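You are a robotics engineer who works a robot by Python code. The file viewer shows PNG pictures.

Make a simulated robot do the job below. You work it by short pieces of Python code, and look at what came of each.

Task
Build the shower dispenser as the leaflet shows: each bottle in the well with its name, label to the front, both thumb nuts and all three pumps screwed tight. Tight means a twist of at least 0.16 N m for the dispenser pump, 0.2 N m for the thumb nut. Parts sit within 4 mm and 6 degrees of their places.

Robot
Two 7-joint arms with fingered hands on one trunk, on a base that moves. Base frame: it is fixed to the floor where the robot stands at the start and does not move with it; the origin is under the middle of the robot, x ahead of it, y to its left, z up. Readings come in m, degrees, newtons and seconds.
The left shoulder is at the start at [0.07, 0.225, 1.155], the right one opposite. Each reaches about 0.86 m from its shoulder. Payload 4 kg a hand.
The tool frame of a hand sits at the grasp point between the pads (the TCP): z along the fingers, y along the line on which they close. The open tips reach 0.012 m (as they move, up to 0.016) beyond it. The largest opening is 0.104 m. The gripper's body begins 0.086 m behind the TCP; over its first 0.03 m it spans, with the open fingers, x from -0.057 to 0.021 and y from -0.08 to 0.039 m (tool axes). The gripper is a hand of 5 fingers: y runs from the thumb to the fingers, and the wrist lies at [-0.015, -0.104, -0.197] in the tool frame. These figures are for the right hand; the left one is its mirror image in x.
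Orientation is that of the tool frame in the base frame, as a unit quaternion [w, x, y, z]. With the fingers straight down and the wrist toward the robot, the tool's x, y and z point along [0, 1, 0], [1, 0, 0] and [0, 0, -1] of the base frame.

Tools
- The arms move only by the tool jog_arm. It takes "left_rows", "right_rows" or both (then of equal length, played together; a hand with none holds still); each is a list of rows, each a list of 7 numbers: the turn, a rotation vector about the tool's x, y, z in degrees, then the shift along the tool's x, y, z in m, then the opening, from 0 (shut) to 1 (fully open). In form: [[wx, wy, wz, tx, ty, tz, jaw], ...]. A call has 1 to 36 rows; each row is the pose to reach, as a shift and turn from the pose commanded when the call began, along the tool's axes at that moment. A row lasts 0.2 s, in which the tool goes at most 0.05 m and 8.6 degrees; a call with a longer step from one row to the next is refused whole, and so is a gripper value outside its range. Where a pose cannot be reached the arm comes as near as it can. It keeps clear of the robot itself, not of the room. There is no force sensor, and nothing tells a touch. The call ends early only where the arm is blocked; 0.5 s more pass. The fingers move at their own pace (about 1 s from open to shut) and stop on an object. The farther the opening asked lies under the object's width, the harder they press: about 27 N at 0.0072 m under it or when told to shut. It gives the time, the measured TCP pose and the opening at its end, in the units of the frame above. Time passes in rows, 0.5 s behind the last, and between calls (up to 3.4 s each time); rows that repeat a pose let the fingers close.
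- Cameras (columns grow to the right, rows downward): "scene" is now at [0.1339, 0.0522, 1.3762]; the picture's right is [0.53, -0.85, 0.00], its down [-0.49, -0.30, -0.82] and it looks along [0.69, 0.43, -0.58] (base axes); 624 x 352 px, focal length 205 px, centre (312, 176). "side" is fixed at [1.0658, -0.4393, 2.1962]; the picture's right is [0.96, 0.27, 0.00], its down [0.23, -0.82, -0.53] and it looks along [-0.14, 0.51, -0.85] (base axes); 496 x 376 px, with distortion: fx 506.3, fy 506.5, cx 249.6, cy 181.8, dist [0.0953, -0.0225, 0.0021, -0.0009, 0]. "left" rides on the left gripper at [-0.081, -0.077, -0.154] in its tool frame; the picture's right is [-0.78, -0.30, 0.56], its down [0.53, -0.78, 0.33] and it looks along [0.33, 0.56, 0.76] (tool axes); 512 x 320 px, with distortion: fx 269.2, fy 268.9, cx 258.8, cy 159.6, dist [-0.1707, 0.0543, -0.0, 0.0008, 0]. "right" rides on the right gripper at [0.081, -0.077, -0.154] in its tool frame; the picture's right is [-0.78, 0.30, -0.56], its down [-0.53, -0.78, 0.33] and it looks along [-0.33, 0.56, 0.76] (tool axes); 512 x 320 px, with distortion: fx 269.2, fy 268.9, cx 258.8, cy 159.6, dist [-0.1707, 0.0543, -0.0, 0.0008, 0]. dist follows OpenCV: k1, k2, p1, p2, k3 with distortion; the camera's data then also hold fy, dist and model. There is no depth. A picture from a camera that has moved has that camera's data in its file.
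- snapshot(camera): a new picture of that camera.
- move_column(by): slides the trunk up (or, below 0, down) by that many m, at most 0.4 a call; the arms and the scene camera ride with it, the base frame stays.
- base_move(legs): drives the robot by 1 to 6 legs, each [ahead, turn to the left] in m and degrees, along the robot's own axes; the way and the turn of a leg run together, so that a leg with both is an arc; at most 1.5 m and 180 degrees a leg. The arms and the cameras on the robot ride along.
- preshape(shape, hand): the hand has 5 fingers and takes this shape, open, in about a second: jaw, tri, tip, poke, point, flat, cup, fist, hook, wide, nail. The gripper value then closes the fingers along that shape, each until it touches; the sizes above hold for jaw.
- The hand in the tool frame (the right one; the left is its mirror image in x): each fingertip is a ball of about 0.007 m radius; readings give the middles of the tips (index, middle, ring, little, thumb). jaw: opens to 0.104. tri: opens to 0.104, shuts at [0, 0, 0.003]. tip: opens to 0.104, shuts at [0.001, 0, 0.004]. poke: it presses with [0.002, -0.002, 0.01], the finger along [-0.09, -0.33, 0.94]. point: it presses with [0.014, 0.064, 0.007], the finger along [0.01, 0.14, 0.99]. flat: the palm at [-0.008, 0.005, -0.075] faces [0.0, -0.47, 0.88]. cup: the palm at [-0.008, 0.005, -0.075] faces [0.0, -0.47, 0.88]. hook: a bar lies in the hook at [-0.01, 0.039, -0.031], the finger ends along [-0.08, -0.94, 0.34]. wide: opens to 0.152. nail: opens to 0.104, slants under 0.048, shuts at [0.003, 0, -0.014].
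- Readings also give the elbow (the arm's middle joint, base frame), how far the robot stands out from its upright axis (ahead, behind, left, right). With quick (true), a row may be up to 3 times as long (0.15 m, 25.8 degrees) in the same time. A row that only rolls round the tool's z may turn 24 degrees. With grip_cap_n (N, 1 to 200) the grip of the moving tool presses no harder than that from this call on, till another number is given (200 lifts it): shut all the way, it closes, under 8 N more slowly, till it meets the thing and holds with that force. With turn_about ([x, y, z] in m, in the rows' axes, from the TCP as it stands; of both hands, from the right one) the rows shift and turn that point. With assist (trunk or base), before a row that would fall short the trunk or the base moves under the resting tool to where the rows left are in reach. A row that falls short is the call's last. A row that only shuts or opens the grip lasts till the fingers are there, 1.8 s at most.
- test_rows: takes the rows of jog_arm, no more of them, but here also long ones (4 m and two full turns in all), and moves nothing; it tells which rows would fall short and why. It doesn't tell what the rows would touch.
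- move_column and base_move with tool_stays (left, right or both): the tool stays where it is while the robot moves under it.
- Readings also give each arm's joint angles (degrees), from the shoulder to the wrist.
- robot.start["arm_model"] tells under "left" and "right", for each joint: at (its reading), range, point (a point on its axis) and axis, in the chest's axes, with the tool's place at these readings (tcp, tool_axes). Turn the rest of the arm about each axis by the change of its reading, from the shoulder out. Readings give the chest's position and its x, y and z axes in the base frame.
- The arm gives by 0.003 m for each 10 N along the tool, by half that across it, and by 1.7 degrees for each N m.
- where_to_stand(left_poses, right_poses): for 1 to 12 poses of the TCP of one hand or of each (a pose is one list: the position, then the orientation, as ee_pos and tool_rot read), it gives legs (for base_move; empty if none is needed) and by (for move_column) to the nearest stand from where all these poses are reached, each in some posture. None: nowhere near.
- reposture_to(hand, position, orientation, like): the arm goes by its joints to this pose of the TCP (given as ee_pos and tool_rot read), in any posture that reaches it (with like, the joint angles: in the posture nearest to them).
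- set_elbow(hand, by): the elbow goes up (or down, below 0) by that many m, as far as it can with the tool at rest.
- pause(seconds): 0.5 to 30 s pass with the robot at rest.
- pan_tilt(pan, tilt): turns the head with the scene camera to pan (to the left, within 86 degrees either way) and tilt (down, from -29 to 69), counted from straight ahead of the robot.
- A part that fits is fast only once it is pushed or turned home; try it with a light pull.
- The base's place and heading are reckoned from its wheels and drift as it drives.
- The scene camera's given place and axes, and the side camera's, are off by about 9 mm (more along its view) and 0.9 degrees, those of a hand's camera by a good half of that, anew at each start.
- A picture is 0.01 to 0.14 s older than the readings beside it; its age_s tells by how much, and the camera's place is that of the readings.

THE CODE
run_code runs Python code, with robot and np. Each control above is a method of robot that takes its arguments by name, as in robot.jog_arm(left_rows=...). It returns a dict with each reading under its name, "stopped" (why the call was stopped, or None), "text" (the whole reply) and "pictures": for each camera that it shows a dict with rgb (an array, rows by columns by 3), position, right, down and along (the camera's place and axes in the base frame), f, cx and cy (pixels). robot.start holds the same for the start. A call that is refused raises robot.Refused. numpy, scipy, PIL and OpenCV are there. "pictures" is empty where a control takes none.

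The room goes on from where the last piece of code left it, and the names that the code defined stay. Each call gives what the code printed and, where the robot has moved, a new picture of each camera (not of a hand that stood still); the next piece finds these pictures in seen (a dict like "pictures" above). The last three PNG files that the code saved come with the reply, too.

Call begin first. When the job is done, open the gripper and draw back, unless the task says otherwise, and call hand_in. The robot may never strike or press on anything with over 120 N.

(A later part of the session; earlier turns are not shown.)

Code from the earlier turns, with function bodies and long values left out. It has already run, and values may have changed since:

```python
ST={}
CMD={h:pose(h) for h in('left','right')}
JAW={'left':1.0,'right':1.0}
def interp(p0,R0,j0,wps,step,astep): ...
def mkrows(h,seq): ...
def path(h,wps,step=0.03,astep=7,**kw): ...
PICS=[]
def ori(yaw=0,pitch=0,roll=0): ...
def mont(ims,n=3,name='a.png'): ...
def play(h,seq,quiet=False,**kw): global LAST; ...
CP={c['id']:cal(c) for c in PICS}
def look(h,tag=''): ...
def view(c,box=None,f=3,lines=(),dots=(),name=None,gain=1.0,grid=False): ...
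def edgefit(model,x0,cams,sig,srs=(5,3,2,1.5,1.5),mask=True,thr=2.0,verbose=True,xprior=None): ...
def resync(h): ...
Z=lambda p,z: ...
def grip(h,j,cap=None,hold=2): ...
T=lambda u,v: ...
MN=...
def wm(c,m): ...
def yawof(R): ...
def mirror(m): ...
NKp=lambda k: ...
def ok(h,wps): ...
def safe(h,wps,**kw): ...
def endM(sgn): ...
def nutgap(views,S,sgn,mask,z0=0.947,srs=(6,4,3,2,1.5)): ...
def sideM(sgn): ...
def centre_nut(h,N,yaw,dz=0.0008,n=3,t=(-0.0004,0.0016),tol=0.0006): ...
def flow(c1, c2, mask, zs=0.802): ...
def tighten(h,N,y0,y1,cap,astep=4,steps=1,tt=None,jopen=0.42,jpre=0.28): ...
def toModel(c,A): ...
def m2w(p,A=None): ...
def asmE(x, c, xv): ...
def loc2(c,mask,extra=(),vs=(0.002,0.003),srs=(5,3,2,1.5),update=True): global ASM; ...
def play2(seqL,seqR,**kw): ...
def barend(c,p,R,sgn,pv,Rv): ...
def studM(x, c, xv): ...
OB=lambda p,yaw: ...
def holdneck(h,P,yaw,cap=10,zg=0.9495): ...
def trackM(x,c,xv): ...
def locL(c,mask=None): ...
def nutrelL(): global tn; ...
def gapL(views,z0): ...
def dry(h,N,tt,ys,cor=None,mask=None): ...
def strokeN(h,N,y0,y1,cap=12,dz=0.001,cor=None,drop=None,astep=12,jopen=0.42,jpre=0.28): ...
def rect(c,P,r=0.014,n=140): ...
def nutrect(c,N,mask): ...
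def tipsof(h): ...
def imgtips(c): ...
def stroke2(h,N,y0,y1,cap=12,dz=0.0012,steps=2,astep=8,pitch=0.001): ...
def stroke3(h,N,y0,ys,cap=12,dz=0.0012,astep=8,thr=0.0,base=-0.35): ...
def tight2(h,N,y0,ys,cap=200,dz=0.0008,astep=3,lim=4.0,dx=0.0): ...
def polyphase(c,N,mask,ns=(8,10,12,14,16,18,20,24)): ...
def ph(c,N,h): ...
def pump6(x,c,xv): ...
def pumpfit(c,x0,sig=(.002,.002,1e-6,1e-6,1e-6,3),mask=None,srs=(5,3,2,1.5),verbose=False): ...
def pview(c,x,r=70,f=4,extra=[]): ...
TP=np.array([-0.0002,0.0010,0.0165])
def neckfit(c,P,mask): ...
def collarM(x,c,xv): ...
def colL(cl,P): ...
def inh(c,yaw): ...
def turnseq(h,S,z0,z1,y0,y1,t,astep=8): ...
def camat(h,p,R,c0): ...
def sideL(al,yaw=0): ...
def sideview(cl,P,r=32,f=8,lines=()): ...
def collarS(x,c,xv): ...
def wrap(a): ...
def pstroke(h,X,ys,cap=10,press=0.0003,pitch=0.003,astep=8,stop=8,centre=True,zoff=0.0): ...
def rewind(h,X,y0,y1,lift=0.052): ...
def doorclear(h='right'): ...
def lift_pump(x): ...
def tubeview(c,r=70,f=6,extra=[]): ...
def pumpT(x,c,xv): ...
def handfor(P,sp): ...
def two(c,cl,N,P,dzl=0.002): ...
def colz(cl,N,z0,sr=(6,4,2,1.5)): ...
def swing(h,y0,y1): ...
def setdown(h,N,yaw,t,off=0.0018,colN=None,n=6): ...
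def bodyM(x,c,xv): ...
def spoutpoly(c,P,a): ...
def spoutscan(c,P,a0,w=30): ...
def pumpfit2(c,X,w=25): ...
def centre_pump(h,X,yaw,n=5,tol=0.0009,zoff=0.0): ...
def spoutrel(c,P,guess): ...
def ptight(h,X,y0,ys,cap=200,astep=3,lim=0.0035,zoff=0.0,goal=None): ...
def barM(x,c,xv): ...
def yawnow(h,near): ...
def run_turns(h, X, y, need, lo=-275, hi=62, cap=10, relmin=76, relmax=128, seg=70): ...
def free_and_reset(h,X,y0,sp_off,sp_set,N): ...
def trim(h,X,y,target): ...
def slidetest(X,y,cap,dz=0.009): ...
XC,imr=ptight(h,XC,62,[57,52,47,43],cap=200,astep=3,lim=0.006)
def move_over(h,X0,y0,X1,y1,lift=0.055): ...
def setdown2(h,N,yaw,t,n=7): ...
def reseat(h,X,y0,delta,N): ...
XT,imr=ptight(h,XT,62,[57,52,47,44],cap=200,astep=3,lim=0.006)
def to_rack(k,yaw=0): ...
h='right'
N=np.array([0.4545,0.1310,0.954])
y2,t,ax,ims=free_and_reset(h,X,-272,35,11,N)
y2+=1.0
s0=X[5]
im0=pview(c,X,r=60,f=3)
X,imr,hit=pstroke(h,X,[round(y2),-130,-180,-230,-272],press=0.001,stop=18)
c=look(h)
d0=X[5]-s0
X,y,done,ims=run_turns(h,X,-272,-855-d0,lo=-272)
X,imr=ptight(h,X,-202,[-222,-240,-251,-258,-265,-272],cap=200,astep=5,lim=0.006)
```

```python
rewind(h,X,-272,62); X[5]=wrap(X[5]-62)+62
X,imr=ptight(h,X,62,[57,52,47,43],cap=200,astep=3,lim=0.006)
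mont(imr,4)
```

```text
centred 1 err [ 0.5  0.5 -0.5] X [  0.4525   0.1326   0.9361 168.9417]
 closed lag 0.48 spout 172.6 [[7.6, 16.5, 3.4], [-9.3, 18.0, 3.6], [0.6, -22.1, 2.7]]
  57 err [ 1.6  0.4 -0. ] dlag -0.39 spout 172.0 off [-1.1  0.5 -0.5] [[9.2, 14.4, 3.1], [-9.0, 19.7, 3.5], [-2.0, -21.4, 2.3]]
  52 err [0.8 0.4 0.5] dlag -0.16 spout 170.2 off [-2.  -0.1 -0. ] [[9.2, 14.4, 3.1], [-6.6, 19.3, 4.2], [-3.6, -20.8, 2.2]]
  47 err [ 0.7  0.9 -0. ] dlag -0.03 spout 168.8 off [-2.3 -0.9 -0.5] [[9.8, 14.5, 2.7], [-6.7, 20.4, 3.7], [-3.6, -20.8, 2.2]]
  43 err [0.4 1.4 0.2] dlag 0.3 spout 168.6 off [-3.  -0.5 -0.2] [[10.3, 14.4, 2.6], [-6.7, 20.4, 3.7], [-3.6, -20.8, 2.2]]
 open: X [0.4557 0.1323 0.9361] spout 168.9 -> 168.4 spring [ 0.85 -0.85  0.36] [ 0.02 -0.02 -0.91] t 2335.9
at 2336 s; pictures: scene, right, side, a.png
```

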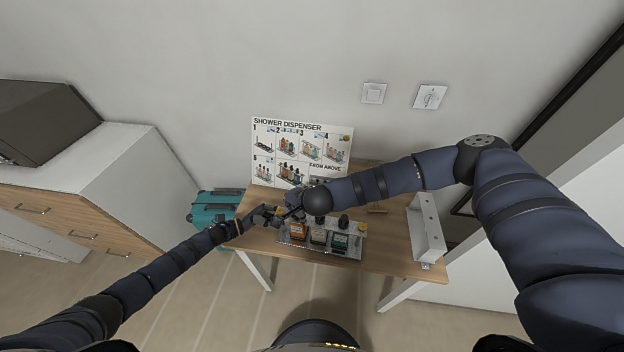

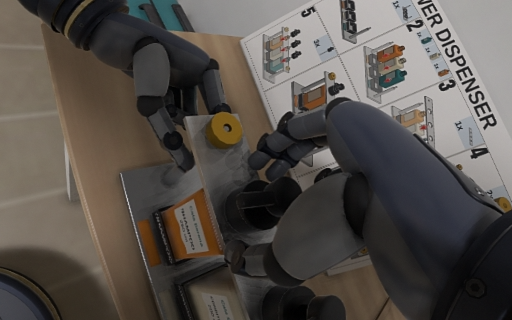

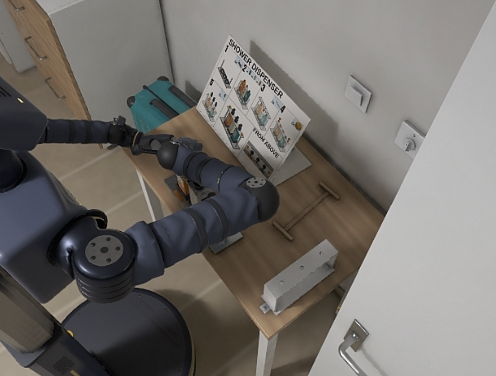

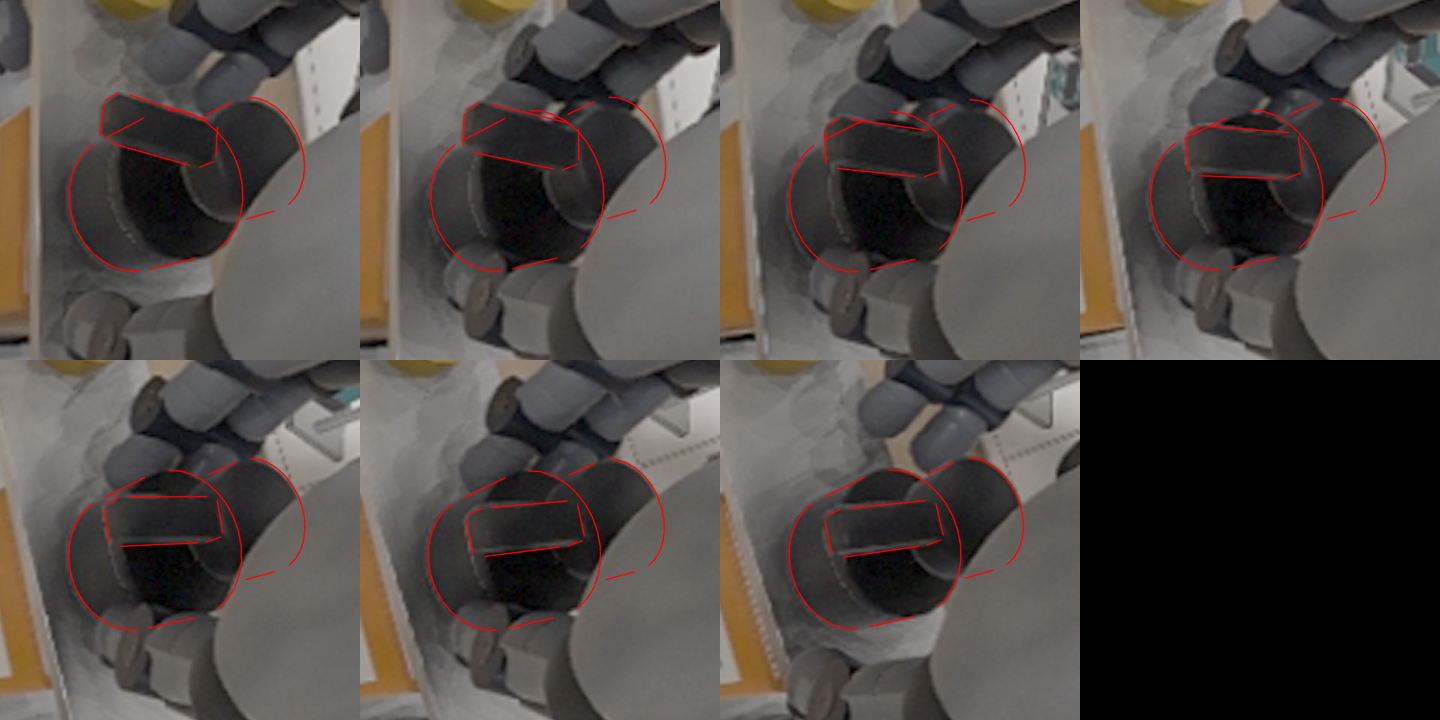

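```python
resync(h); t=TP.copy()
seq=turnseq(h,X[:3],X[2],X[2],43,73,t,6); print(robot.test_rows(right_rows=mkrows(h,seq))['text'][:200])
rewind(h,X,43,-272); X[5]=wrap(X[5]+272)-272
X,imr=ptight(h,X,-272,[-266,-260,-252,-242,-232],cap=200,astep=4,lim=0.007)
mont(imr,4)
```

```text
every row is in reach
right fingertips at the last pose, as now bent (base frame): [[0.66, 0.329, 0.948], [0.675, 0.339, 0.948], [0.711, 0.316, 1.007], [0.721, 0.321, 1.014], [0.706, 0.279, 0.949]]
centred 3 err [ 0.1 -0.9  1. ] X [   0.4543    0.1314    0.9361 -193.047 ]
 closed lag -0.1 spout 166.4 [[8.0, 21.1, 4.8], [-8.8, 19.6, 2.8], [-0.2, -20.2, 1.8]]
  -266 err [ 0.4  2.2 -0.7] dlag 0.07 spout 170.5 off [2.  1.  0.3] [[9.3, 19.6, 4.2], [-9.1, 18.9, 2.8], [2.3, -20.0, 3.3]]
  -260 err [ 0.8  2.5 -0.6] dlag -0.26 spout 171.2 off [2.9 1.  0.4] [[9.3, 19.6, 4.2], [-9.0, 18.0, 3.1], [4.0, -19.9, 2.3]]
  -252 err [-0.3  0.3 -0.2] dlag -0.16 spout -173.1 off [1.1 1.3 0.8] [[10.5, 19.1, 4.2], [-8.1, 19.4, 2.5], [-1.4, -18.4, 1.9]]
  -242 err [0.7 2.1 0.4] dlag -0.15 spout -170.9 off [2.1 1.7 1.5] [[9.5, 20.6, 4.0], [-9.9, 18.4, 3.6], [3.3, -20.4, 2.9]]
  -232 err [-0.2  0.9  0.2] dlag -0.12 spout -158.5 off [-0.7  1.5  1.3] [[9.6, 17.7, 2.9], [-7.7, 20.8, 3.2], [-5.5, -19.2, 2.8]]
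 open: X [0.4532 0.1319 0.9361] spout 167.0 -> -143.6 spring [-0.15 -0.05  1.43] [ 0.05 -0.03  0.06] t 2354.2
at 2354 s; pictures: scene, right, side, a.png
```

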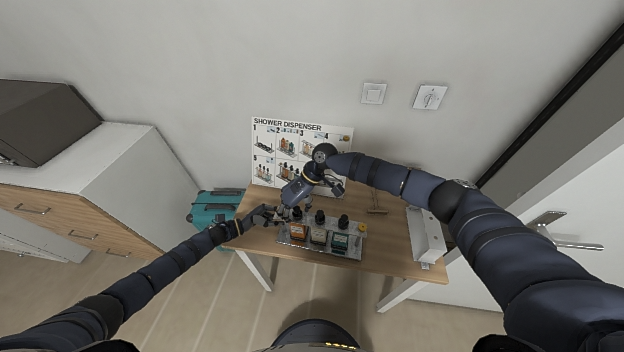

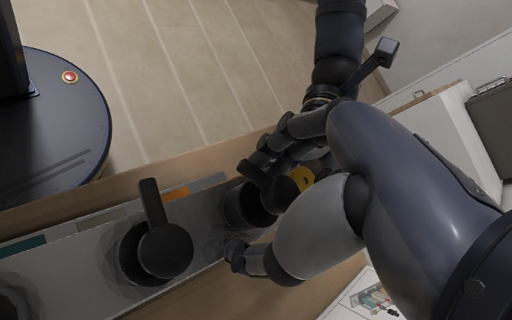

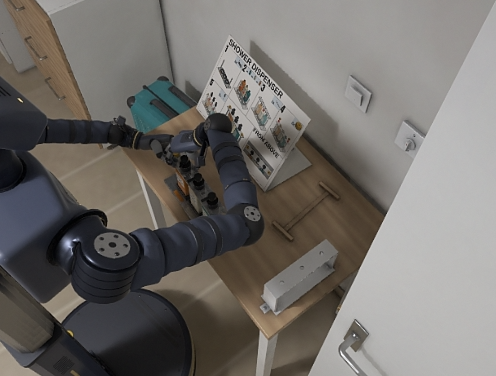

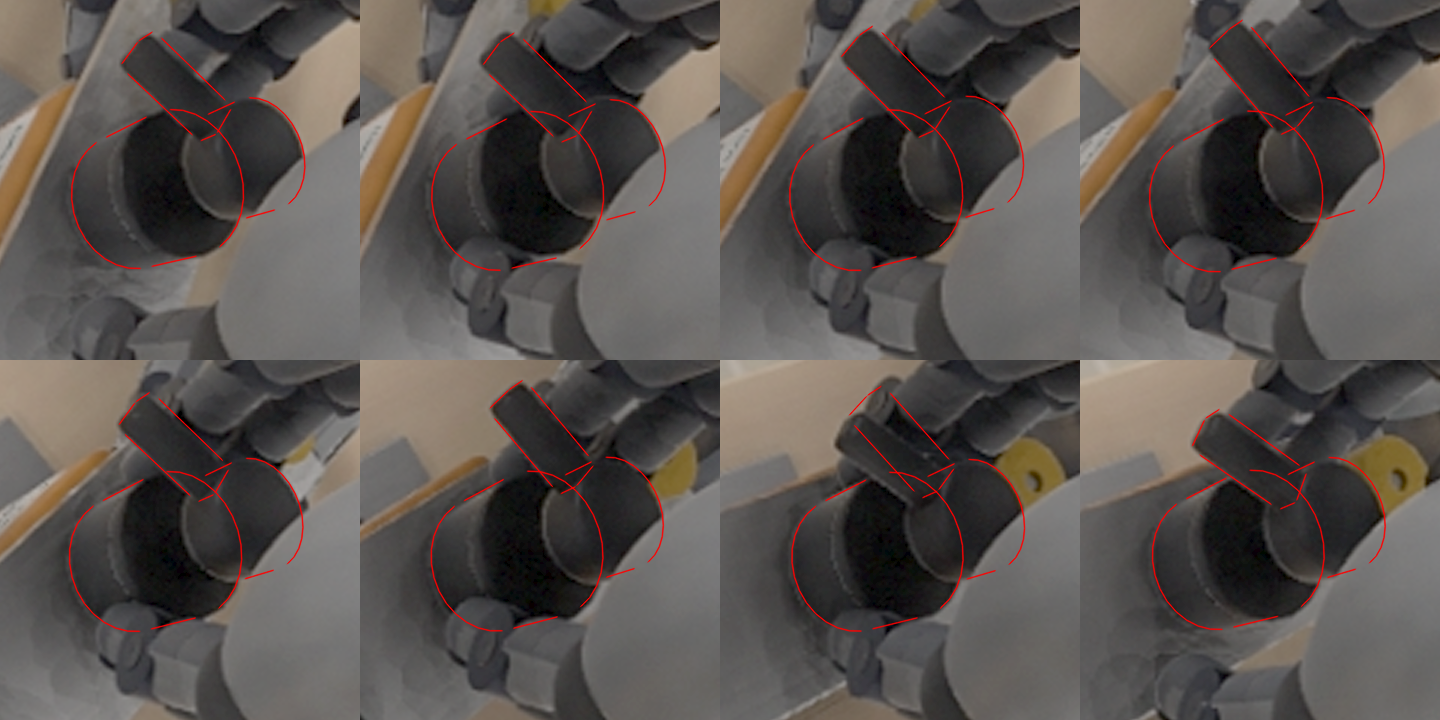

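```python
X[5]=wrap(X[5]+232)-232
X,imr=ptight(h,X,-232,[-245,-258,-266,-272],cap=200,astep=5,lim=0.006,goal=178.5)
y=yawnow(h,-270); print(y)
rewind(h,X,y,62); X[5]=wrap(X[5]-62)+62
X,imr2=ptight(h,X,62,[57,52,47,43],cap=200,astep=3,lim=0.006)
mont(imr+imr2,5)
```

```text
centred 1 err [ 0.4 -0.1 -0.4] X [   0.4533    0.1308    0.9361 -143.3632]
 closed lag 0.07 spout -142.4 [[8.3, 19.1, 2.9], [-9.1, 20.3, 3.2], [0.7, -20.2, 1.6]]
  -245 err [-0.6  0.8  0.3] dlag 0.2 spout -150.0 off [-0.8  2.2 -0.1] [[8.3, 19.1, 2.9], [-8.0, 21.2, 3.7], [0.4, -20.3, 1.5]]
  -258 err [-1.5  0.9 -0.4] dlag 0.22 spout -155.0 off [-2.   1.9 -0.7] [[8.8, 16.8, 3.3], [-7.8, 20.8, 2.9], [-1.5, -19.8, 2.0]]
  -266 err [ 0.2  1.1 -0.5] dlag 0.11 spout -171.8 off [ 1.3  0.4 -0.9] [[9.1, 19.3, 3.3], [-9.3, 18.8, 3.1], [5.7, -19.0, 2.3]]
  -272 err [-0.8 -0.2 -0. ] dlag -0.03 spout 179.0 off [ 0.7  2.7 -0.4] [[7.6, 19.3, 4.1], [-9.5, 19.7, 3.0], [4.0, -19.7, 3.8]]
 open: X [0.4535 0.1316 0.9361] spout -143.4 -> 177.3 spring [ 0.44 -0.04 -0.23] [-0.01 -0.08 -0.04] t 2363.2
-272.0
centred 1 err [-0.2 -0.4 -0.1] X [  0.4537   0.1316   0.9361 177.6142]
 closed lag 0.1 spout -179.9 [[9.4, 17.4, 2.2], [-8.7, 21.9, 2.9], [-0.9, -18.8, 2.2]]
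  57 err [-0.1  1.2  0.6] dlag 0.48 spout 177.3 off [-2.1  1.3  0.5] [[8.9, 17.9, 4.1], [-8.8, 21.8, 4.3], [-1.9, -18.7, 2.6]]
  52 err [-0.   0.9  1.2] dlag 0.59 spout 177.8 off [-2.5  1.9  1.2] [[10.2, 17.6, 4.0], [-8.8, 21.8, 4.3], [-3.1, -18.6, 2.5]]
  47 err [-1.1  1.2  0.2] dlag 0.93 spout 176.9 off [-3.   1.7  0.1] [[10.2, 17.6, 4.0], [-10.8, 21.2, 3.1], [-4.4, -18.7, 1.7]]
  43 err [1.4 0.5 0.4] dlag 1.05 spout 176.5 off [0.7 1.4 0.4] [[9.1, 19.9, 3.2], [-10.2, 19.4, 3.3], [-3.0, -19.0, 1.9]]
 open: X [0.4539 0.1327 0.9361] spout 177.6 -> 177.1 spring [-0.18  0.73 -0.15] [ 0.12  0.02 -0.44] t 2379.6
at 2380 s; pictures: scene, right, side, a.png
```

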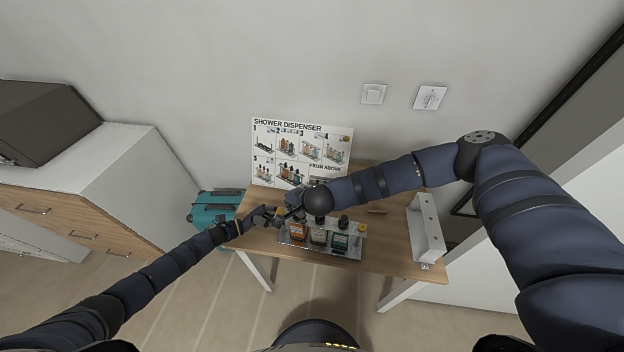

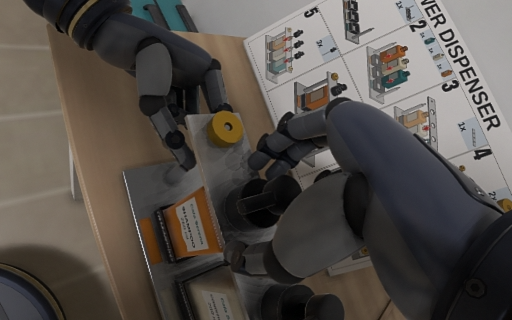

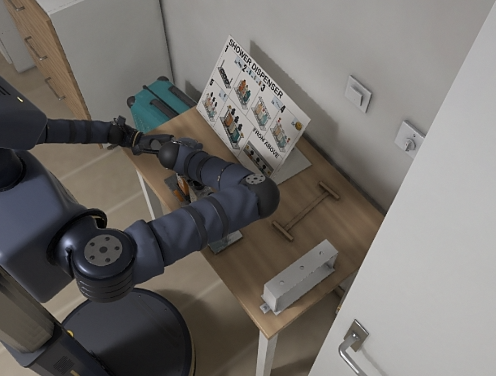

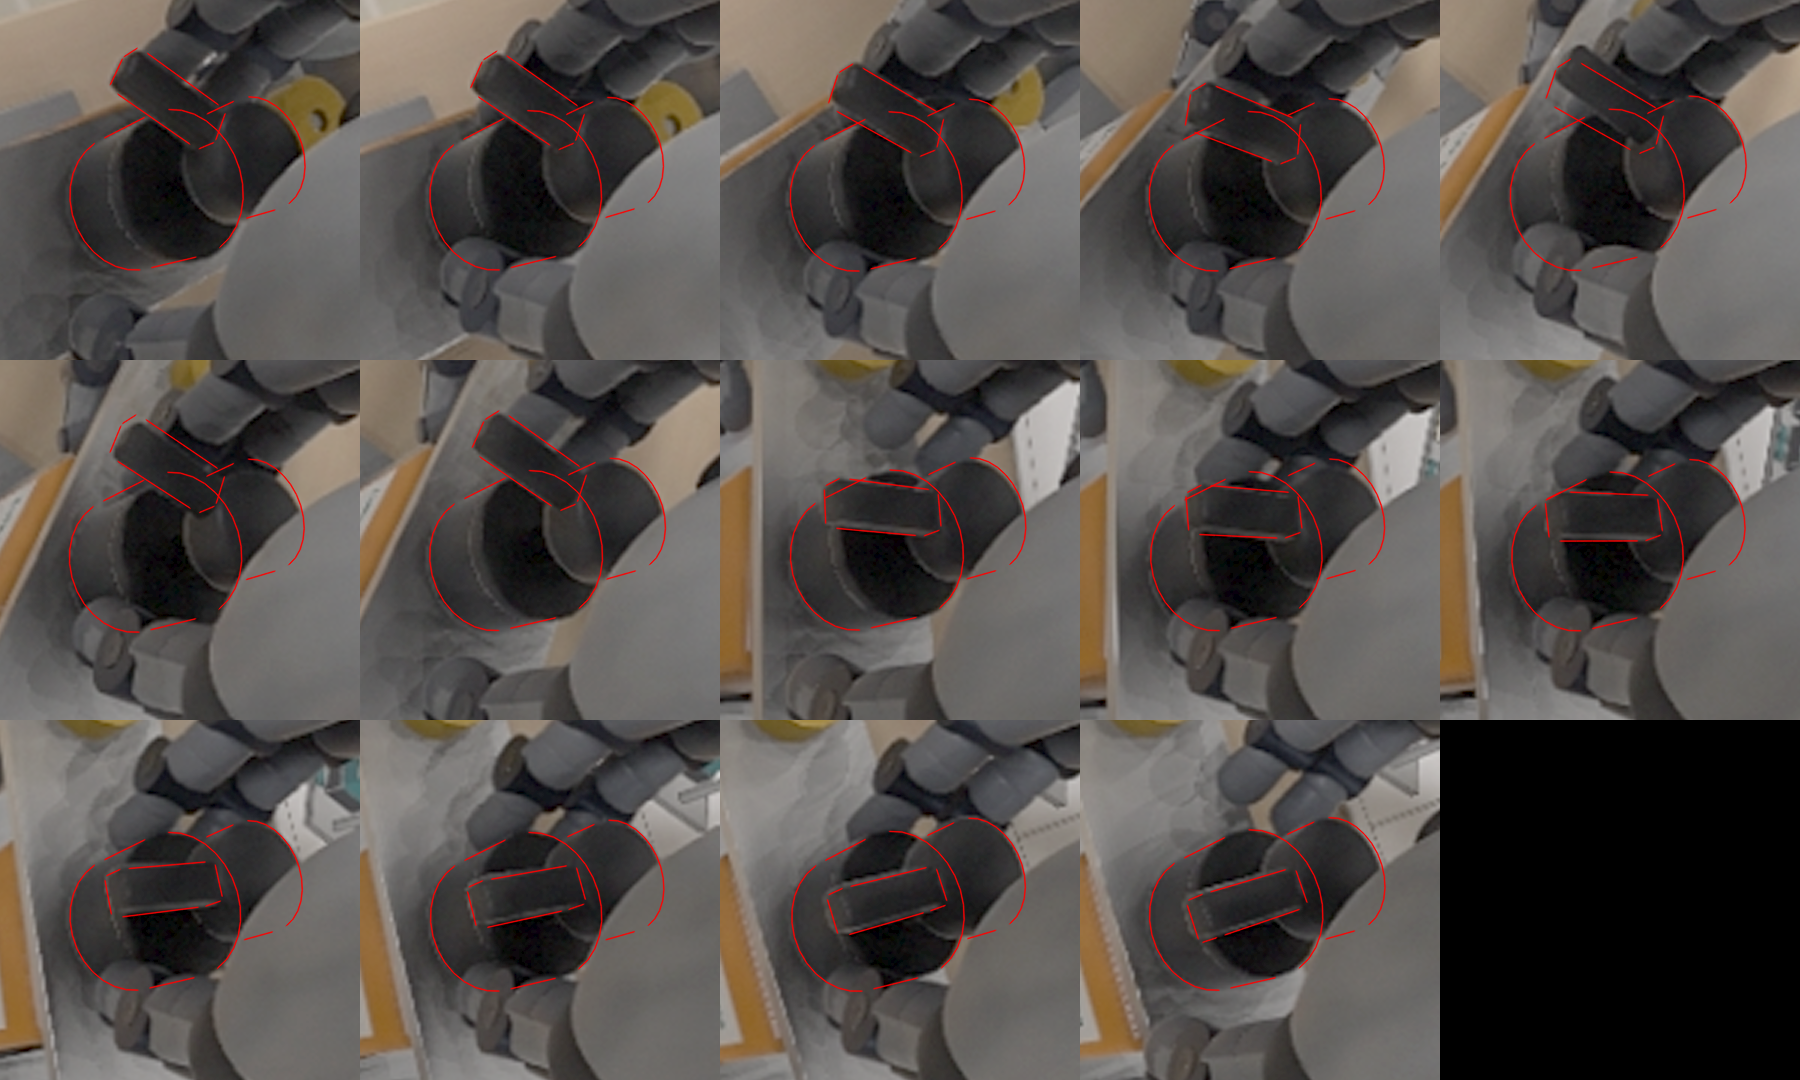

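```python
XO=X.copy()
print(len(PICS),type(PICS),PICS[-1].keys())
k=PICS[-1]; print({a:(b if not isinstance(b,np.ndarray) or b.size<16 else b.shape) for a,b in k.items() if a!='st'})
```

```text
1620 <class 'list'> dict_keys(['position', 'right', 'down', 'along', 'f', 'cx', 'cy', 'fy', 'dist', 'model', 'age_s', 'rgb', 'cam', 'tag', 'tp', 'tR', 'cmd', 'id'])
{'position': array([0.3418, 0.1381, 1.1059]), 'right': array([ 0.7499, -0.3632,  0.553 ]), 'down': array([-0.1987, -0.921 , -0.3353]), 'along': array([ 0.6309,  0.1416, -0.7627]), 'f': 269.2, 'cx': 258.8, 'cy': 159.6, 'fy': 268.9, 'dist': array([-0.1707,  0.0543, -0.    ,  0.0008,  0.    ]), 'model': 'radial', 'age_s': 0.05, 'rgb': (320, 512, 3), 'cam': 'right', 'tag': '', 'tp': array([0.4532, 0.1329, 0.9527]), 'tR': array([[-0.6871,  0.7266, -0.0026],
       [ 0.7266,  0.6871,  0.003 ],
       [ 0.004 ,  0.0002, -1.    ]]), 'cmd': (array([0.4527, 0.1307, 0.9525]), array([[-0.682 ,  0.7314,  0.    ],
       [ 0.7314,  0.682 ,  0.    ],
       [ 0.    ,  0.    , -1.    ]])), 'id': 1619}
at 2380 s; pictures: none, as the robot has not moved
```

```python
import time; t0=time.time(); rows=[]
for k in PICS:
    if k['cam']!='right' or k['id'] not in CP: continue
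    c=CP[k['id']]; P=c['tp2']+c['tR2']@TP
    if c['tR2'][2,2]>-0.99 or not(0.932<P[2]<0.9385) or abs(P[0]-0.451)>0.012: continue
    nm={'T':-0.021,'C':0.054,'O':0.131}; w=[a for a,b in nm.items() if abs(P[1]-b)<0.012]
    if not w: continue
    yc=yawof(k['cmd'][1]); P[2]=0.9362
    Pf=edgefit(bodyM,P,[wm(c,MN)],(.002,.002,1e-6),srs=(5,3,2),verbose=False)
    a,s=spoutscan(c,Pf,yc+105,50)
    rows.append((k['id'],w[0],round(yc,1),round(wrap(yawof(k['tR'])-yc),2),round(a%360),round(a-yc)))
print(len(rows),time.time()-t0)
last=None; line=''
for r in rows:
    if last is not None and (r[0]-last[0]>2 or r[1]!=last[1]): print(line); line=''
    if not line: line=f'#{r[0]} {r[1]}:'
    line+=f' {r[2]:.0f}>{r[4]}({r[3]:+.1f})'; last=r
print(line)
```

```text
470 177.75682425498962
#90 C: -0>59(+0.2) -0>56(-0.4) -1>55(-0.1)
#147 C: -1>84(-0.1)
#308 T: 35>184(-0.1) 35>181(-0.1)
#438 T: 35>181(-0.1)
#527 T: 145>274(+0.1) 90>220(+0.1)
#531 T: 138>220(+0.2) 138>220(-0.1) 138>220(+0.1) 120>205(-0.1) 102>185(-0.2) 86>169(-0.0)
#544 T: 55>171(+0.1)
#548 T: -5>116(+0.0) -65>55(-0.3) -95>25(+0.3) -125>354(-0.3) -155>332(-0.1) -155>332(-0.1) -155>332(-0.1) -115>332(+0.3) -115>332(-0.4) -115>332(-0.0) -123>329(+0.2) -131>334(+0.5) -139>335(+0.7) -139>334(+0.2) -139>334(+0.2) -122>332(+0.0) -122>331(-0.1) -122>335(-0.1) -130>336(-0.2) -138>327(-0.1) -146>328(-0.0) -146>324(-0.2) -146>325(-0.2)
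#639 C: 85>218(+0.1) 85>218(+0.1) 135>216(+0.0)
#647 C: 86>166(-0.3) 86>165(-0.3)
#654 C: 55>171(-0.1) 0>120(+0.1) -55>65(+0.1) -110>8(-0.2) -140>341(+0.3) -170>310(-0.0) 160>281(+0.0) 130>251(-0.2) 105>226(+0.0) 105>228(+0.0) 105>228(+0.0) 144>227(+0.2) 144>227(-0.0) 144>228(-0.0) 144>226(-0.1) 130>214(-0.2) 120>204(+0.1) 110>195(-0.3) 100>185(+0.0) 90>175(-0.1) 90>172(-0.1) 90>172(-0.1)
#680 C: 62>175(+0.0) 62>174(+0.0) 62>176(+0.1) 47>162(+0.2) 32>161(+0.3) 32>161(+0.1) 32>161(+0.1)
#690 C: 86>162(-0.4) 86>163(-0.1) 101>167(-0.5) 116>197(+0.0) 116>197(-0.1) 116>197(-0.1) 116>198(+0.0) 116>198(-0.1) 116>198(-0.1) 170>249(-0.2) -130>300(+0.1) -70>7(-0.0) -10>70(-0.2)
#708 C: 85>140(-0.2) 85>143(+0.1)
#785 C: 85>207(-0.0)
#789 C: 122>207(-0.0) 122>207(+0.0) 85>171(-0.1) 85>171(-0.1) 85>171(-0.1)
#796 C: 62>173(+0.0)
#800 C: -70>45(-0.0) 160>274(+0.1) 125>240(+0.1) 125>240(+0.4) 125>240(+0.4) 155>238(-0.3) 155>239(+0.1) 155>240(+0.1) 155>241(-0.0) 140>224(-0.0) 130>221(+0.2) 120>213(+0.1) 120>213(-0.1) 120>213(-0.1) 130>213(-0.0) 130>213(+0.1) 130>213(-0.0) 130>213(+0.0) 122>206(-0.0) 114>198(+0.2) 108>190(+0.0) 108>192(+0.0) 108>192(+0.0) 108>191(+0.0)
#834 C: 108>191(+0.0) 104>191(-0.1) 104>191(-0.1) 104>191(-0.1) 104>191(+0.1) 104>197(-0.2) 97>192(+0.1) 97>194(+0.1) 97>194(+0.1) 112>194(-0.3) 112>193(+0.2) 112>194(+0.2) 112>194(+0.0) 106>190(-0.3) 100>190(+0.1) 94>196(+0.2) 88>198(+0.2) 88>191(-0.1) 88>191(-0.1) 106>191(+0.4) 106>190(-0.3) 101>190(-0.3) 96>192(+0.3) 91>201(+0.3) 86>200(+0.2) 86>191(-0.4) 86>191(-0.4) 90>191(-0.1) 90>190(-0.1) 90>191(-0.1) 90>191(+0.3) 90>191(-0.1) 90>191(-0.0) 94>194(-0.3) 98>193(-0.1) 102>195(-0.1) 106>195(-0.5) 106>193(-0.1) 106>193(-0.1)
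#877 C: 86>194(+0.2) 86>194(-0.3) 86>195(+0.2) 86>197(+0.1) 92>201(-0.1) 98>205(-0.3) 104>216(-0.1) 110>225(-0.3) 116>229(-0.2) 116>224(-0.1) 116>224(-0.1) 95>222(+0.3) 95>224(-0.2) 95>223(-0.0) 160>287(-0.0) -134>349(+0.1) -69>55(+0.1) -3>122(+0.2)
#965 C: 135>209(+0.3) 135>210(-0.0) 85>163(-0.4) 85>161(-0.3) 85>161(-0.3)
#972 C: 58>162(-0.1) 58>163(-0.1) -0>108(+0.0) -58>14(-0.2) -116>349(+0.1) -174>292(-0.1) 127>234(-0.2) 127>233(-0.1) 127>233(-0.1) 133>232(+0.3) 133>233(-0.1) 133>234(-0.0) 128>231(+0.2) 128>231(+0.2) 128>231(+0.2) 149>230(-0.1) 149>230(-0.2) 149>230(-0.2) 139>221(+0.2) 129>210(+0.0) 119>201(+0.0) 111>192(+0.0) 104>185(+0.2) 98>178(+0.0) 92>173(+0.1) 86>171(+0.2) 86>171(+0.1) 86>171(+0.1)
#1004 C: 62>173(+0.0) 62>176(+0.1) 57>176(+0.3) 57>173(+0.0) 57>173(+0.0)
#1013 C: 57>173(+0.1) 57>173(+0.0) 62>174(-0.1) 62>173(-0.1) 62>176(+0.1) 57>174(+0.6) 52>173(+0.5) 47>173(+0.5) 43>172(+1.1) 43>171(+0.4) 43>171(+0.4)
#1027 T: -158>323(+0.1) -158>321(-0.2) -158>322(-0.2) -158>322(-0.0) -152>326(-0.1) -146>327(-0.5) -138>349(+0.0) -128>352(+0.0) -128>351(+0.0) -128>351(+0.0) -128>351(+0.1) -137>353(+0.2) -137>351(+0.1) -71>55(+0.0) -4>124(+0.2) 62>189(-0.1) 62>190(-0.1) 62>190(-0.1)
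#1047 T: 85>189(+0.0) 85>189(-0.1) 85>188(-0.1) 152>253(+0.2)
#1128 T: 85>207(-0.3) 85>210(-0.1) 85>210(-0.1) 134>208(+0.4)
#1135 T: 85>165(+0.1) 85>162(+0.2) 85>162(+0.2)
#1143 T: -56>52(+0.0) -113>353(+0.0) -170>296(-0.1) 132>242(+0.1) 132>240(+0.2) 132>240(+0.2) 141>240(+0.0) 141>241(+0.0) 141>246(+0.1) 133>238(-0.0) 133>235(-0.0) 133>235(-0.0) 155>236(-0.1) 155>237(-0.3) 143>227(-0.1) 131>219(-0.0) 119>207(+0.0) 111>194(-0.0) 104>186(+0.1) 98>180(-0.1) 92>175(-0.1) 86>170(+0.3) 86>170(+0.1) 86>170(+0.1)
#1169 T: 62>169(-0.1) 62>177(+0.4) 57>175(+0.6) 52>170(+0.6) 47>172(+1.2) 43>168(+1.3) 43>170(+0.4) 43>167(+0.4)
#1181 T: 85>169(-0.0) 85>169(+0.1) 85>167(-0.0) 91>171(+0.1) 97>170(-0.4) 105>176(-0.5) 115>200(-0.3) 115>199(-0.1) 115>199(-0.1) 115>199(-0.1) 85>201(-0.1) 85>201(-0.0) 85>199(-0.1) 152>247(+0.2) -140>321(-0.4) -73>3(-0.1)
#1200 T: -34>89(-0.1)
#1210 T: 85>184(-0.1) 85>183(+0.2) 85>183(+0.3)
#1274 T: 134>210(-0.0) 134>211(+0.0) 85>163(-0.1) 85>162(-0.0) 85>162(-0.0)
#1281 T: 62>164(-0.2)
#1284 T: 4>106(-0.2) -53>48(-0.5) -111>347(-0.6) -168>295(-0.4) 134>242(-0.2) 134>239(-0.0) 134>239(-0.0) 141>240(+0.0) 141>239(-0.2) 141>243(+0.0) 141>241(-0.1) 141>244(+0.0) 134>242(+0.0) 134>240(+0.0) 134>240(+0.0) 157>238(+0.3) 157>238(-0.3) 157>237(+0.1) 145>225(+0.3) 133>214(+0.3) 121>202(-0.2) 113>194(+0.0) 106>186(+0.3) 100>180(-0.1) 94>175(+0.1) 88>173(+0.4) 88>174(+0.2) 88>174(+0.2)
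#1314 T: 62>175(+0.1) 62>179(+0.2) 57>175(+0.6) 52>177(+0.5) 47>172(+0.8) 44>172(+1.0) 44>172(+0.2) 44>172(+0.2)
#1403 O: 141>216(-0.1)
#1407 O: 88>170(-0.0) 88>170(-0.0)
#1414 O: -56>53(-0.1) -115>352(-0.1) -174>296(-0.1) 127>236(+0.1) 127>236(+0.2) 127>236(+0.2) 136>237(-0.4) 136>235(+0.1) 136>238(+0.0) 131>234(+0.2) 131>234(+0.2) 131>234(+0.2) 154>233(+0.1) 154>232(-0.1) 154>234(-0.1) 134>215(-0.3) 116>195(-0.1) 106>185(+0.1) 99>178(-0.3) 93>172(-0.3) 87>166(-0.0) 87>167(-0.1) 87>167(-0.1)
#1440 O: 62>169(+0.3) 62>171(+0.0) 57>171(+0.2) 52>171(+0.2) 47>167(+0.8) 42>172(+1.1) 42>169(+0.0) 42>169(+0.0)
#1455 O: 88>167(+0.1) 88>168(-0.0) 88>168(-0.0) 88>166(+0.0) 94>172(-0.0) 100>172(-0.5) 108>183(-0.7) 118>197(-0.3) 118>199(-0.2) 118>198(-0.2) 88>200(-0.0) 88>200(-0.1) 88>197(-0.1) 155>254(+0.3) -138>323(+0.2) -72>29(+0.2)
#1476 O: 33>159(-0.0) 33>161(-0.0) 62>188(+0.2)
#1485 O: 88>188(-0.0)
#1544 O: 61>166(-0.0) 61>165(-0.0)
#1548 O: 3>113(-0.3) -54>55(-0.3) -112>353(-0.2) -170>298(-0.2) 133>241(-0.2) 133>240(-0.2) 133>240(-0.2) 139>239(+0.1) 139>237(-0.5) 138>242(-0.0) 134>240(+0.3) 134>236(+0.3) 134>236(+0.3) 137>236(-0.3) 137>238(+0.2) 137>238(-0.3) 137>240(-0.1) 133>237(+0.2) 133>235(+0.2) 133>237(+0.2) 158>236(+0.2) 158>236(+0.0) 158>237(+0.0) 138>217(-0.2) 120>198(-0.4) 109>187(+0.1) 102>181(-0.2) 95>175(+0.0) 88>168(-0.1) 88>168(-0.2) 88>168(-0.2)
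#1581 O: 62>169(+0.5) 62>173(+0.0) 57>172(+0.1) 52>171(+0.2) 47>169(+0.4) 43>169(+0.7) 43>169(-0.4) 43>169(-0.4) 43>169(-0.1)
#1592 O: 88>168(-0.0) 88>169(-0.0) 88>168(-0.0) 88>166(+0.1) 94>171(-0.0) 100>172(-0.4) 108>187(-0.3) 118>190(-0.3) 128>217(-0.3) 128>217(-0.3) 128>217(-0.3) 128>217(+0.2) 128>221(-0.1) 115>212(+0.3) 102>204(+0.3) 94>181(+0.1) 88>176(-0.0) 88>177(+0.1) 88>177(+0.1)
#1613 O: 62>178(-0.1) 62>181(+0.2) 57>178(+0.6) 52>178(+0.7) 47>177(+1.0) 43>177(+1.2) 43>175(+0.4)
at 2380 s; pictures: none, as the robot has not moved
```

```python
rewind(h,X,43,-260); X[5]=wrap(X[5]+260)-260
X,imr=ptight(h,X,-260,[-264,-268,-272,-275],cap=200,astep=4,lim=0.006)
print(ST['right_joint angles'])
mont(imr,4)
```

```text
centred 3 err [-0.  -0.4 -1.1] X [   0.4528    0.132     0.9361 -184.2045]
 closed lag -0.11 spout 178.3 [[9.2, 19.4, 3.7], [-8.5, 19.3, 3.8], [-0.4, -20.2, 2.9]]
  -264 err [1.7 0.1 1.1] dlag 0.18 spout 175.6 off [ 0.6  1.4 -0. ] [[9.2, 19.4, 3.7], [-7.8, 20.6, 4.6], [-1.2, -19.3, 2.0]]
  -268 err [0.9 0.3 1.2] dlag 0.01 spout 174.9 off [-0.1  1.5  0.1] [[9.2, 19.4, 3.7], [-7.8, 20.6, 4.6], [-2.7, -19.8, 3.8]]
  -272 err [0.9 0.3 0.8] dlag 0.45 spout 175.7 off [-0.1  1.6 -0.3] [[9.1, 17.6, 4.0], [-9.5, 18.5, 3.5], [-4.2, -19.3, 1.7]]
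  -275 err [0.7 0.4 0.9] dlag 0.64 spout 176.8 off [ 0.2  1.2 -0.2] [[9.1, 17.6, 4.0], [-10.9, 19.2, 2.7], [-4.5, -19.1, 3.2]]
 open: X [0.4538 0.1328 0.9361] spout 175.8 -> 177.0 spring [-0.08  0.28  0.29] [ 0.13  0.05 -0.5 ] t 2396.5
[52.6, 23.4, -75.4, 95.9, -119.2, 54.8, 172.0]
at 2397 s; pictures: scene, right, side, a.png
```

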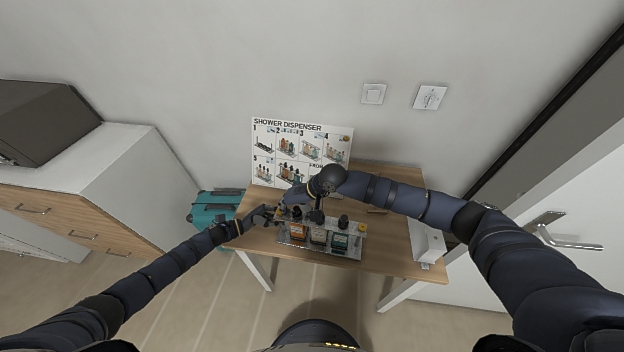

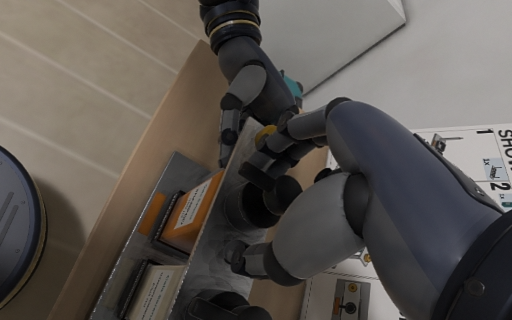

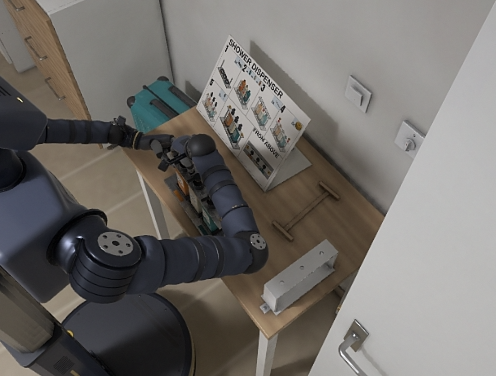

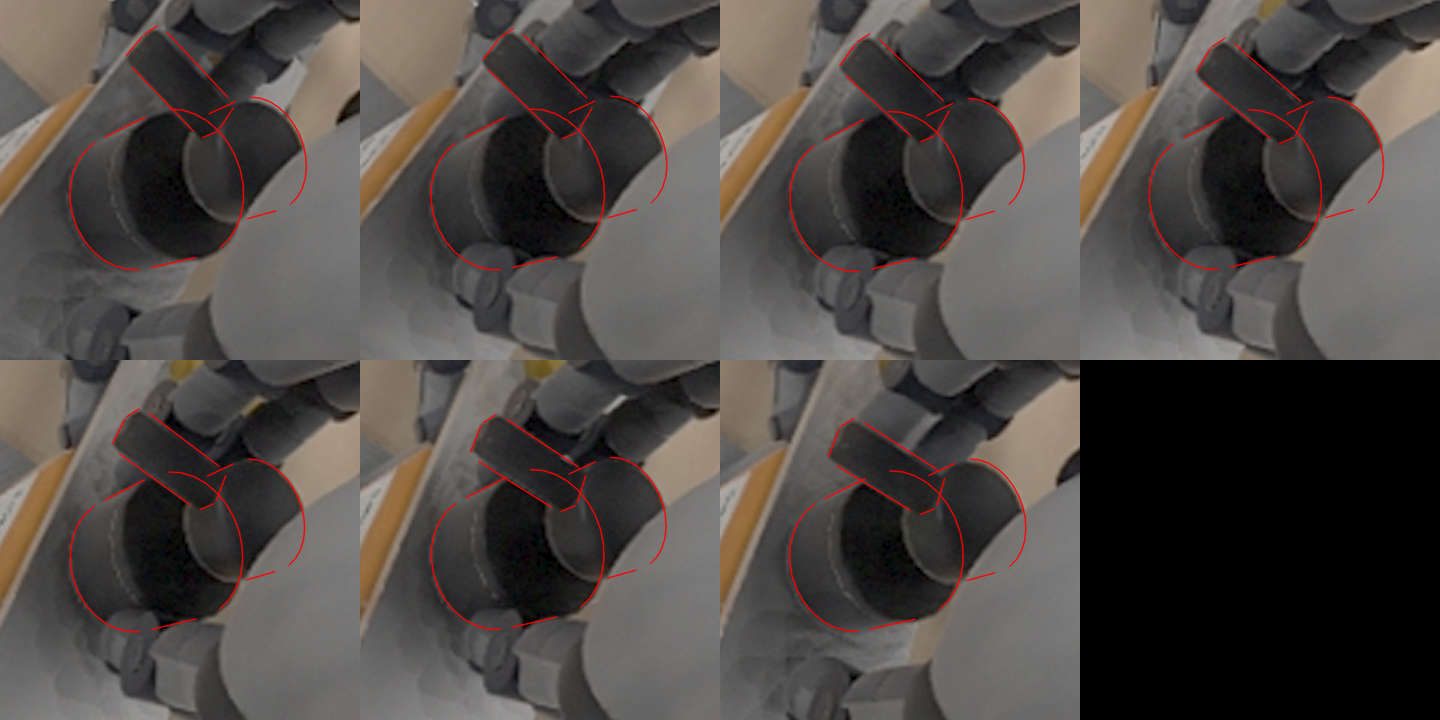

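```python
XO=X.copy(); t=TP.copy(); resync(h); p,R=CMD[h]; zt=X[2]+0.07
seq=interp(p,R,JAW[h],[(Z(X[:3],zt)-ori(-275)@t,ori(-275),0.5)],0.015,7)+[(a,b,0.5) for a,b,_ in turnseq(h,X[:3],zt,zt,-275,-20,t,16)[1:]]
play(h,seq)
path(h,[(np.array([0.46,0.10,1.08]),ori(-20),0.5)],step=0.02)
c0=resync(h)
resync('left'); grip('left',0.42,hold=3); p,R=CMD['left']; print(R)
path('left',[(p-R[:,2]*0.03,R,0.42),(p-R[:,2]*0.10,R,0.42)],step=0.012)
c1=resync(h); cl=look('left')
mont([view(c0,None,2,gain=1.6),view(c1,None,2,gain=1.6)],1)
```

```text
right p [0.4541 0.1351 1.024 ] err mm [1.2 1.8 1.4] rot err [0.3  0.28 0.03] w 0.0522 q [85.7, 0.9, -105.9, 98.4, -124.7, 99.1, -48.7] elb [ 0.44 -0.13  1.3 ] t 2401.8
right p [0.4611 0.0974 1.0809] err mm [ 1.1 -2.6  0.9] rot err [0.34 0.06 0.03] w 0.0522 q [91.9, 8.0, -101.9, 107.2, -119.9, 102.3, -50.3] elb [ 0.44 -0.17  1.34] t 2403.2
left width 0.0443 tips [[-9.7, 29.7, 4.2], [9.6, 29.5, 4.0], [0.5, -29.6, 2.3]]
[[-0.0033  1.      0.0015]
 [ 0.2047  0.0021 -0.9788]
 [-0.9788 -0.0029 -0.2047]]
left p [0.4566 0.2911 0.9117] err mm [-1.6  2.9 -0.5] rot err [-0.03  0.07  0.16] w 0.0443 q [21.8, 43.3, -47.7, 61.5, -23.1, 53.8, 141.2] elb [0.09 0.47 1.11] t 2407.3
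at 2407 s; pictures: scene, right, left, side, a.png
```

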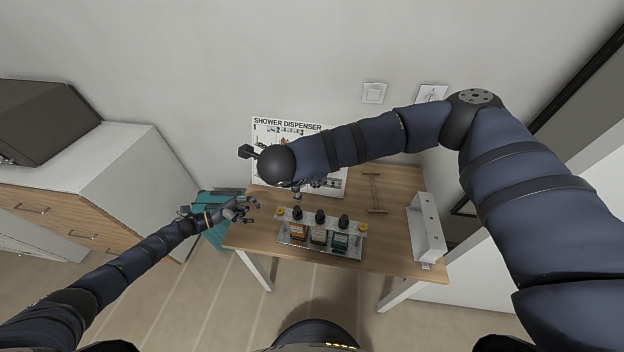

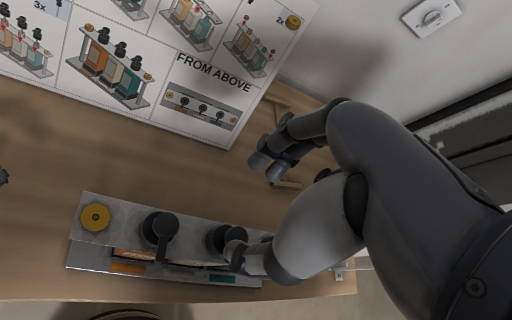

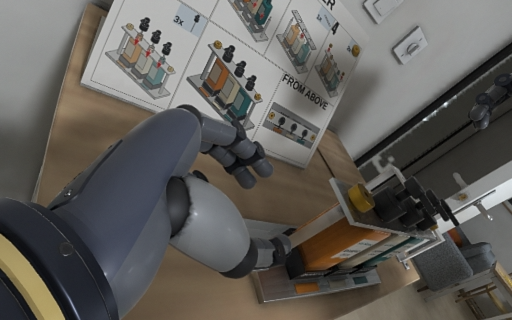

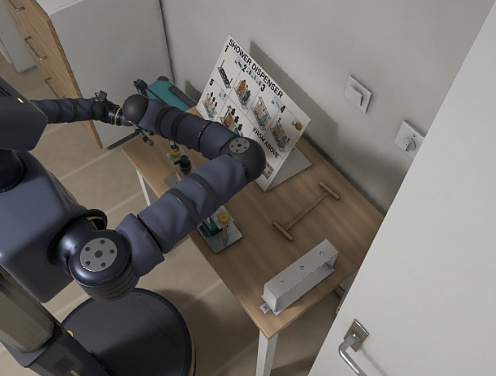

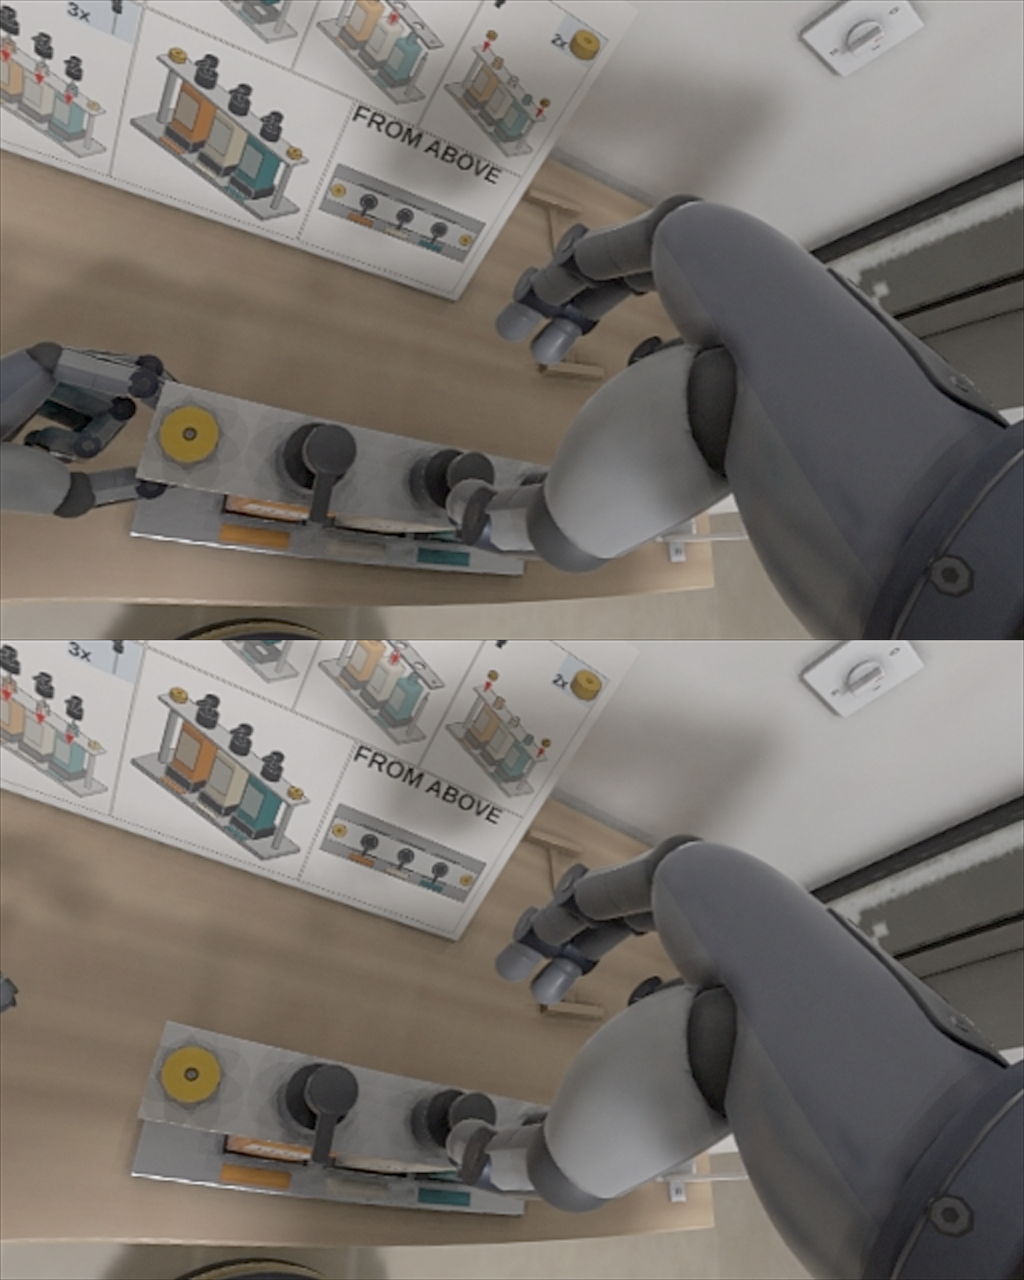

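```python
cs=[]
for P_,y_ in (((0.46,0.04,1.07),-40),((0.46,-0.03,1.07),-40),((0.47,-0.10,1.07),-35)):
    path(h,[(np.array(P_),ori(y_),0.5)],step=0.025,quiet=True); cs.append(resync(h))
ims=[]
for k in cs:
    xb=edgefit(barM,[0.452,0.055,-3,0.933],[k],(.003,1e-6,2,1e-6),verbose=False); out=[]; L=barM(xb,k,xb)
    for Xp in (XO,XC,XT):
        xx=edgefit(pump6,Xp,[k],(.002,.002,1e-6,1e-6,1e-6,4),srs=(3,2,1.5,1.2),verbose=False); out.append(np.round(xx[[0,1,5]],4)); L+=[(l,1) for l in pump6(xx,k,xx)]
    print(xb,out); ims.append(view(k,(0,150,290,320),3,L,gain=1.6))
mont(ims,2)
```

```text
[ 0.4521  0.055  -3.2076  0.933 ] [array([   0.4551,    0.1322, -182.4114]), array([  0.4524,   0.057 , 171.2017]), array([  0.4486,  -0.0183, 174.2068])]
[ 0.4521  0.055  -3.0398  0.933 ] [array([   0.4567,    0.1344, -184.019 ]), array([  0.4526,   0.0569, 173.7901]), array([  0.4488,  -0.0179, 172.9811])]
[ 0.4524  0.055  -3.1134  0.933 ] [array([   0.4538,    0.1328, -182.9745]), array([  0.4532,   0.0567, 172.7594]), array([  0.449 ,  -0.0184, 174.2993])]
at 2410 s; pictures: scene, right, side, a.png
```

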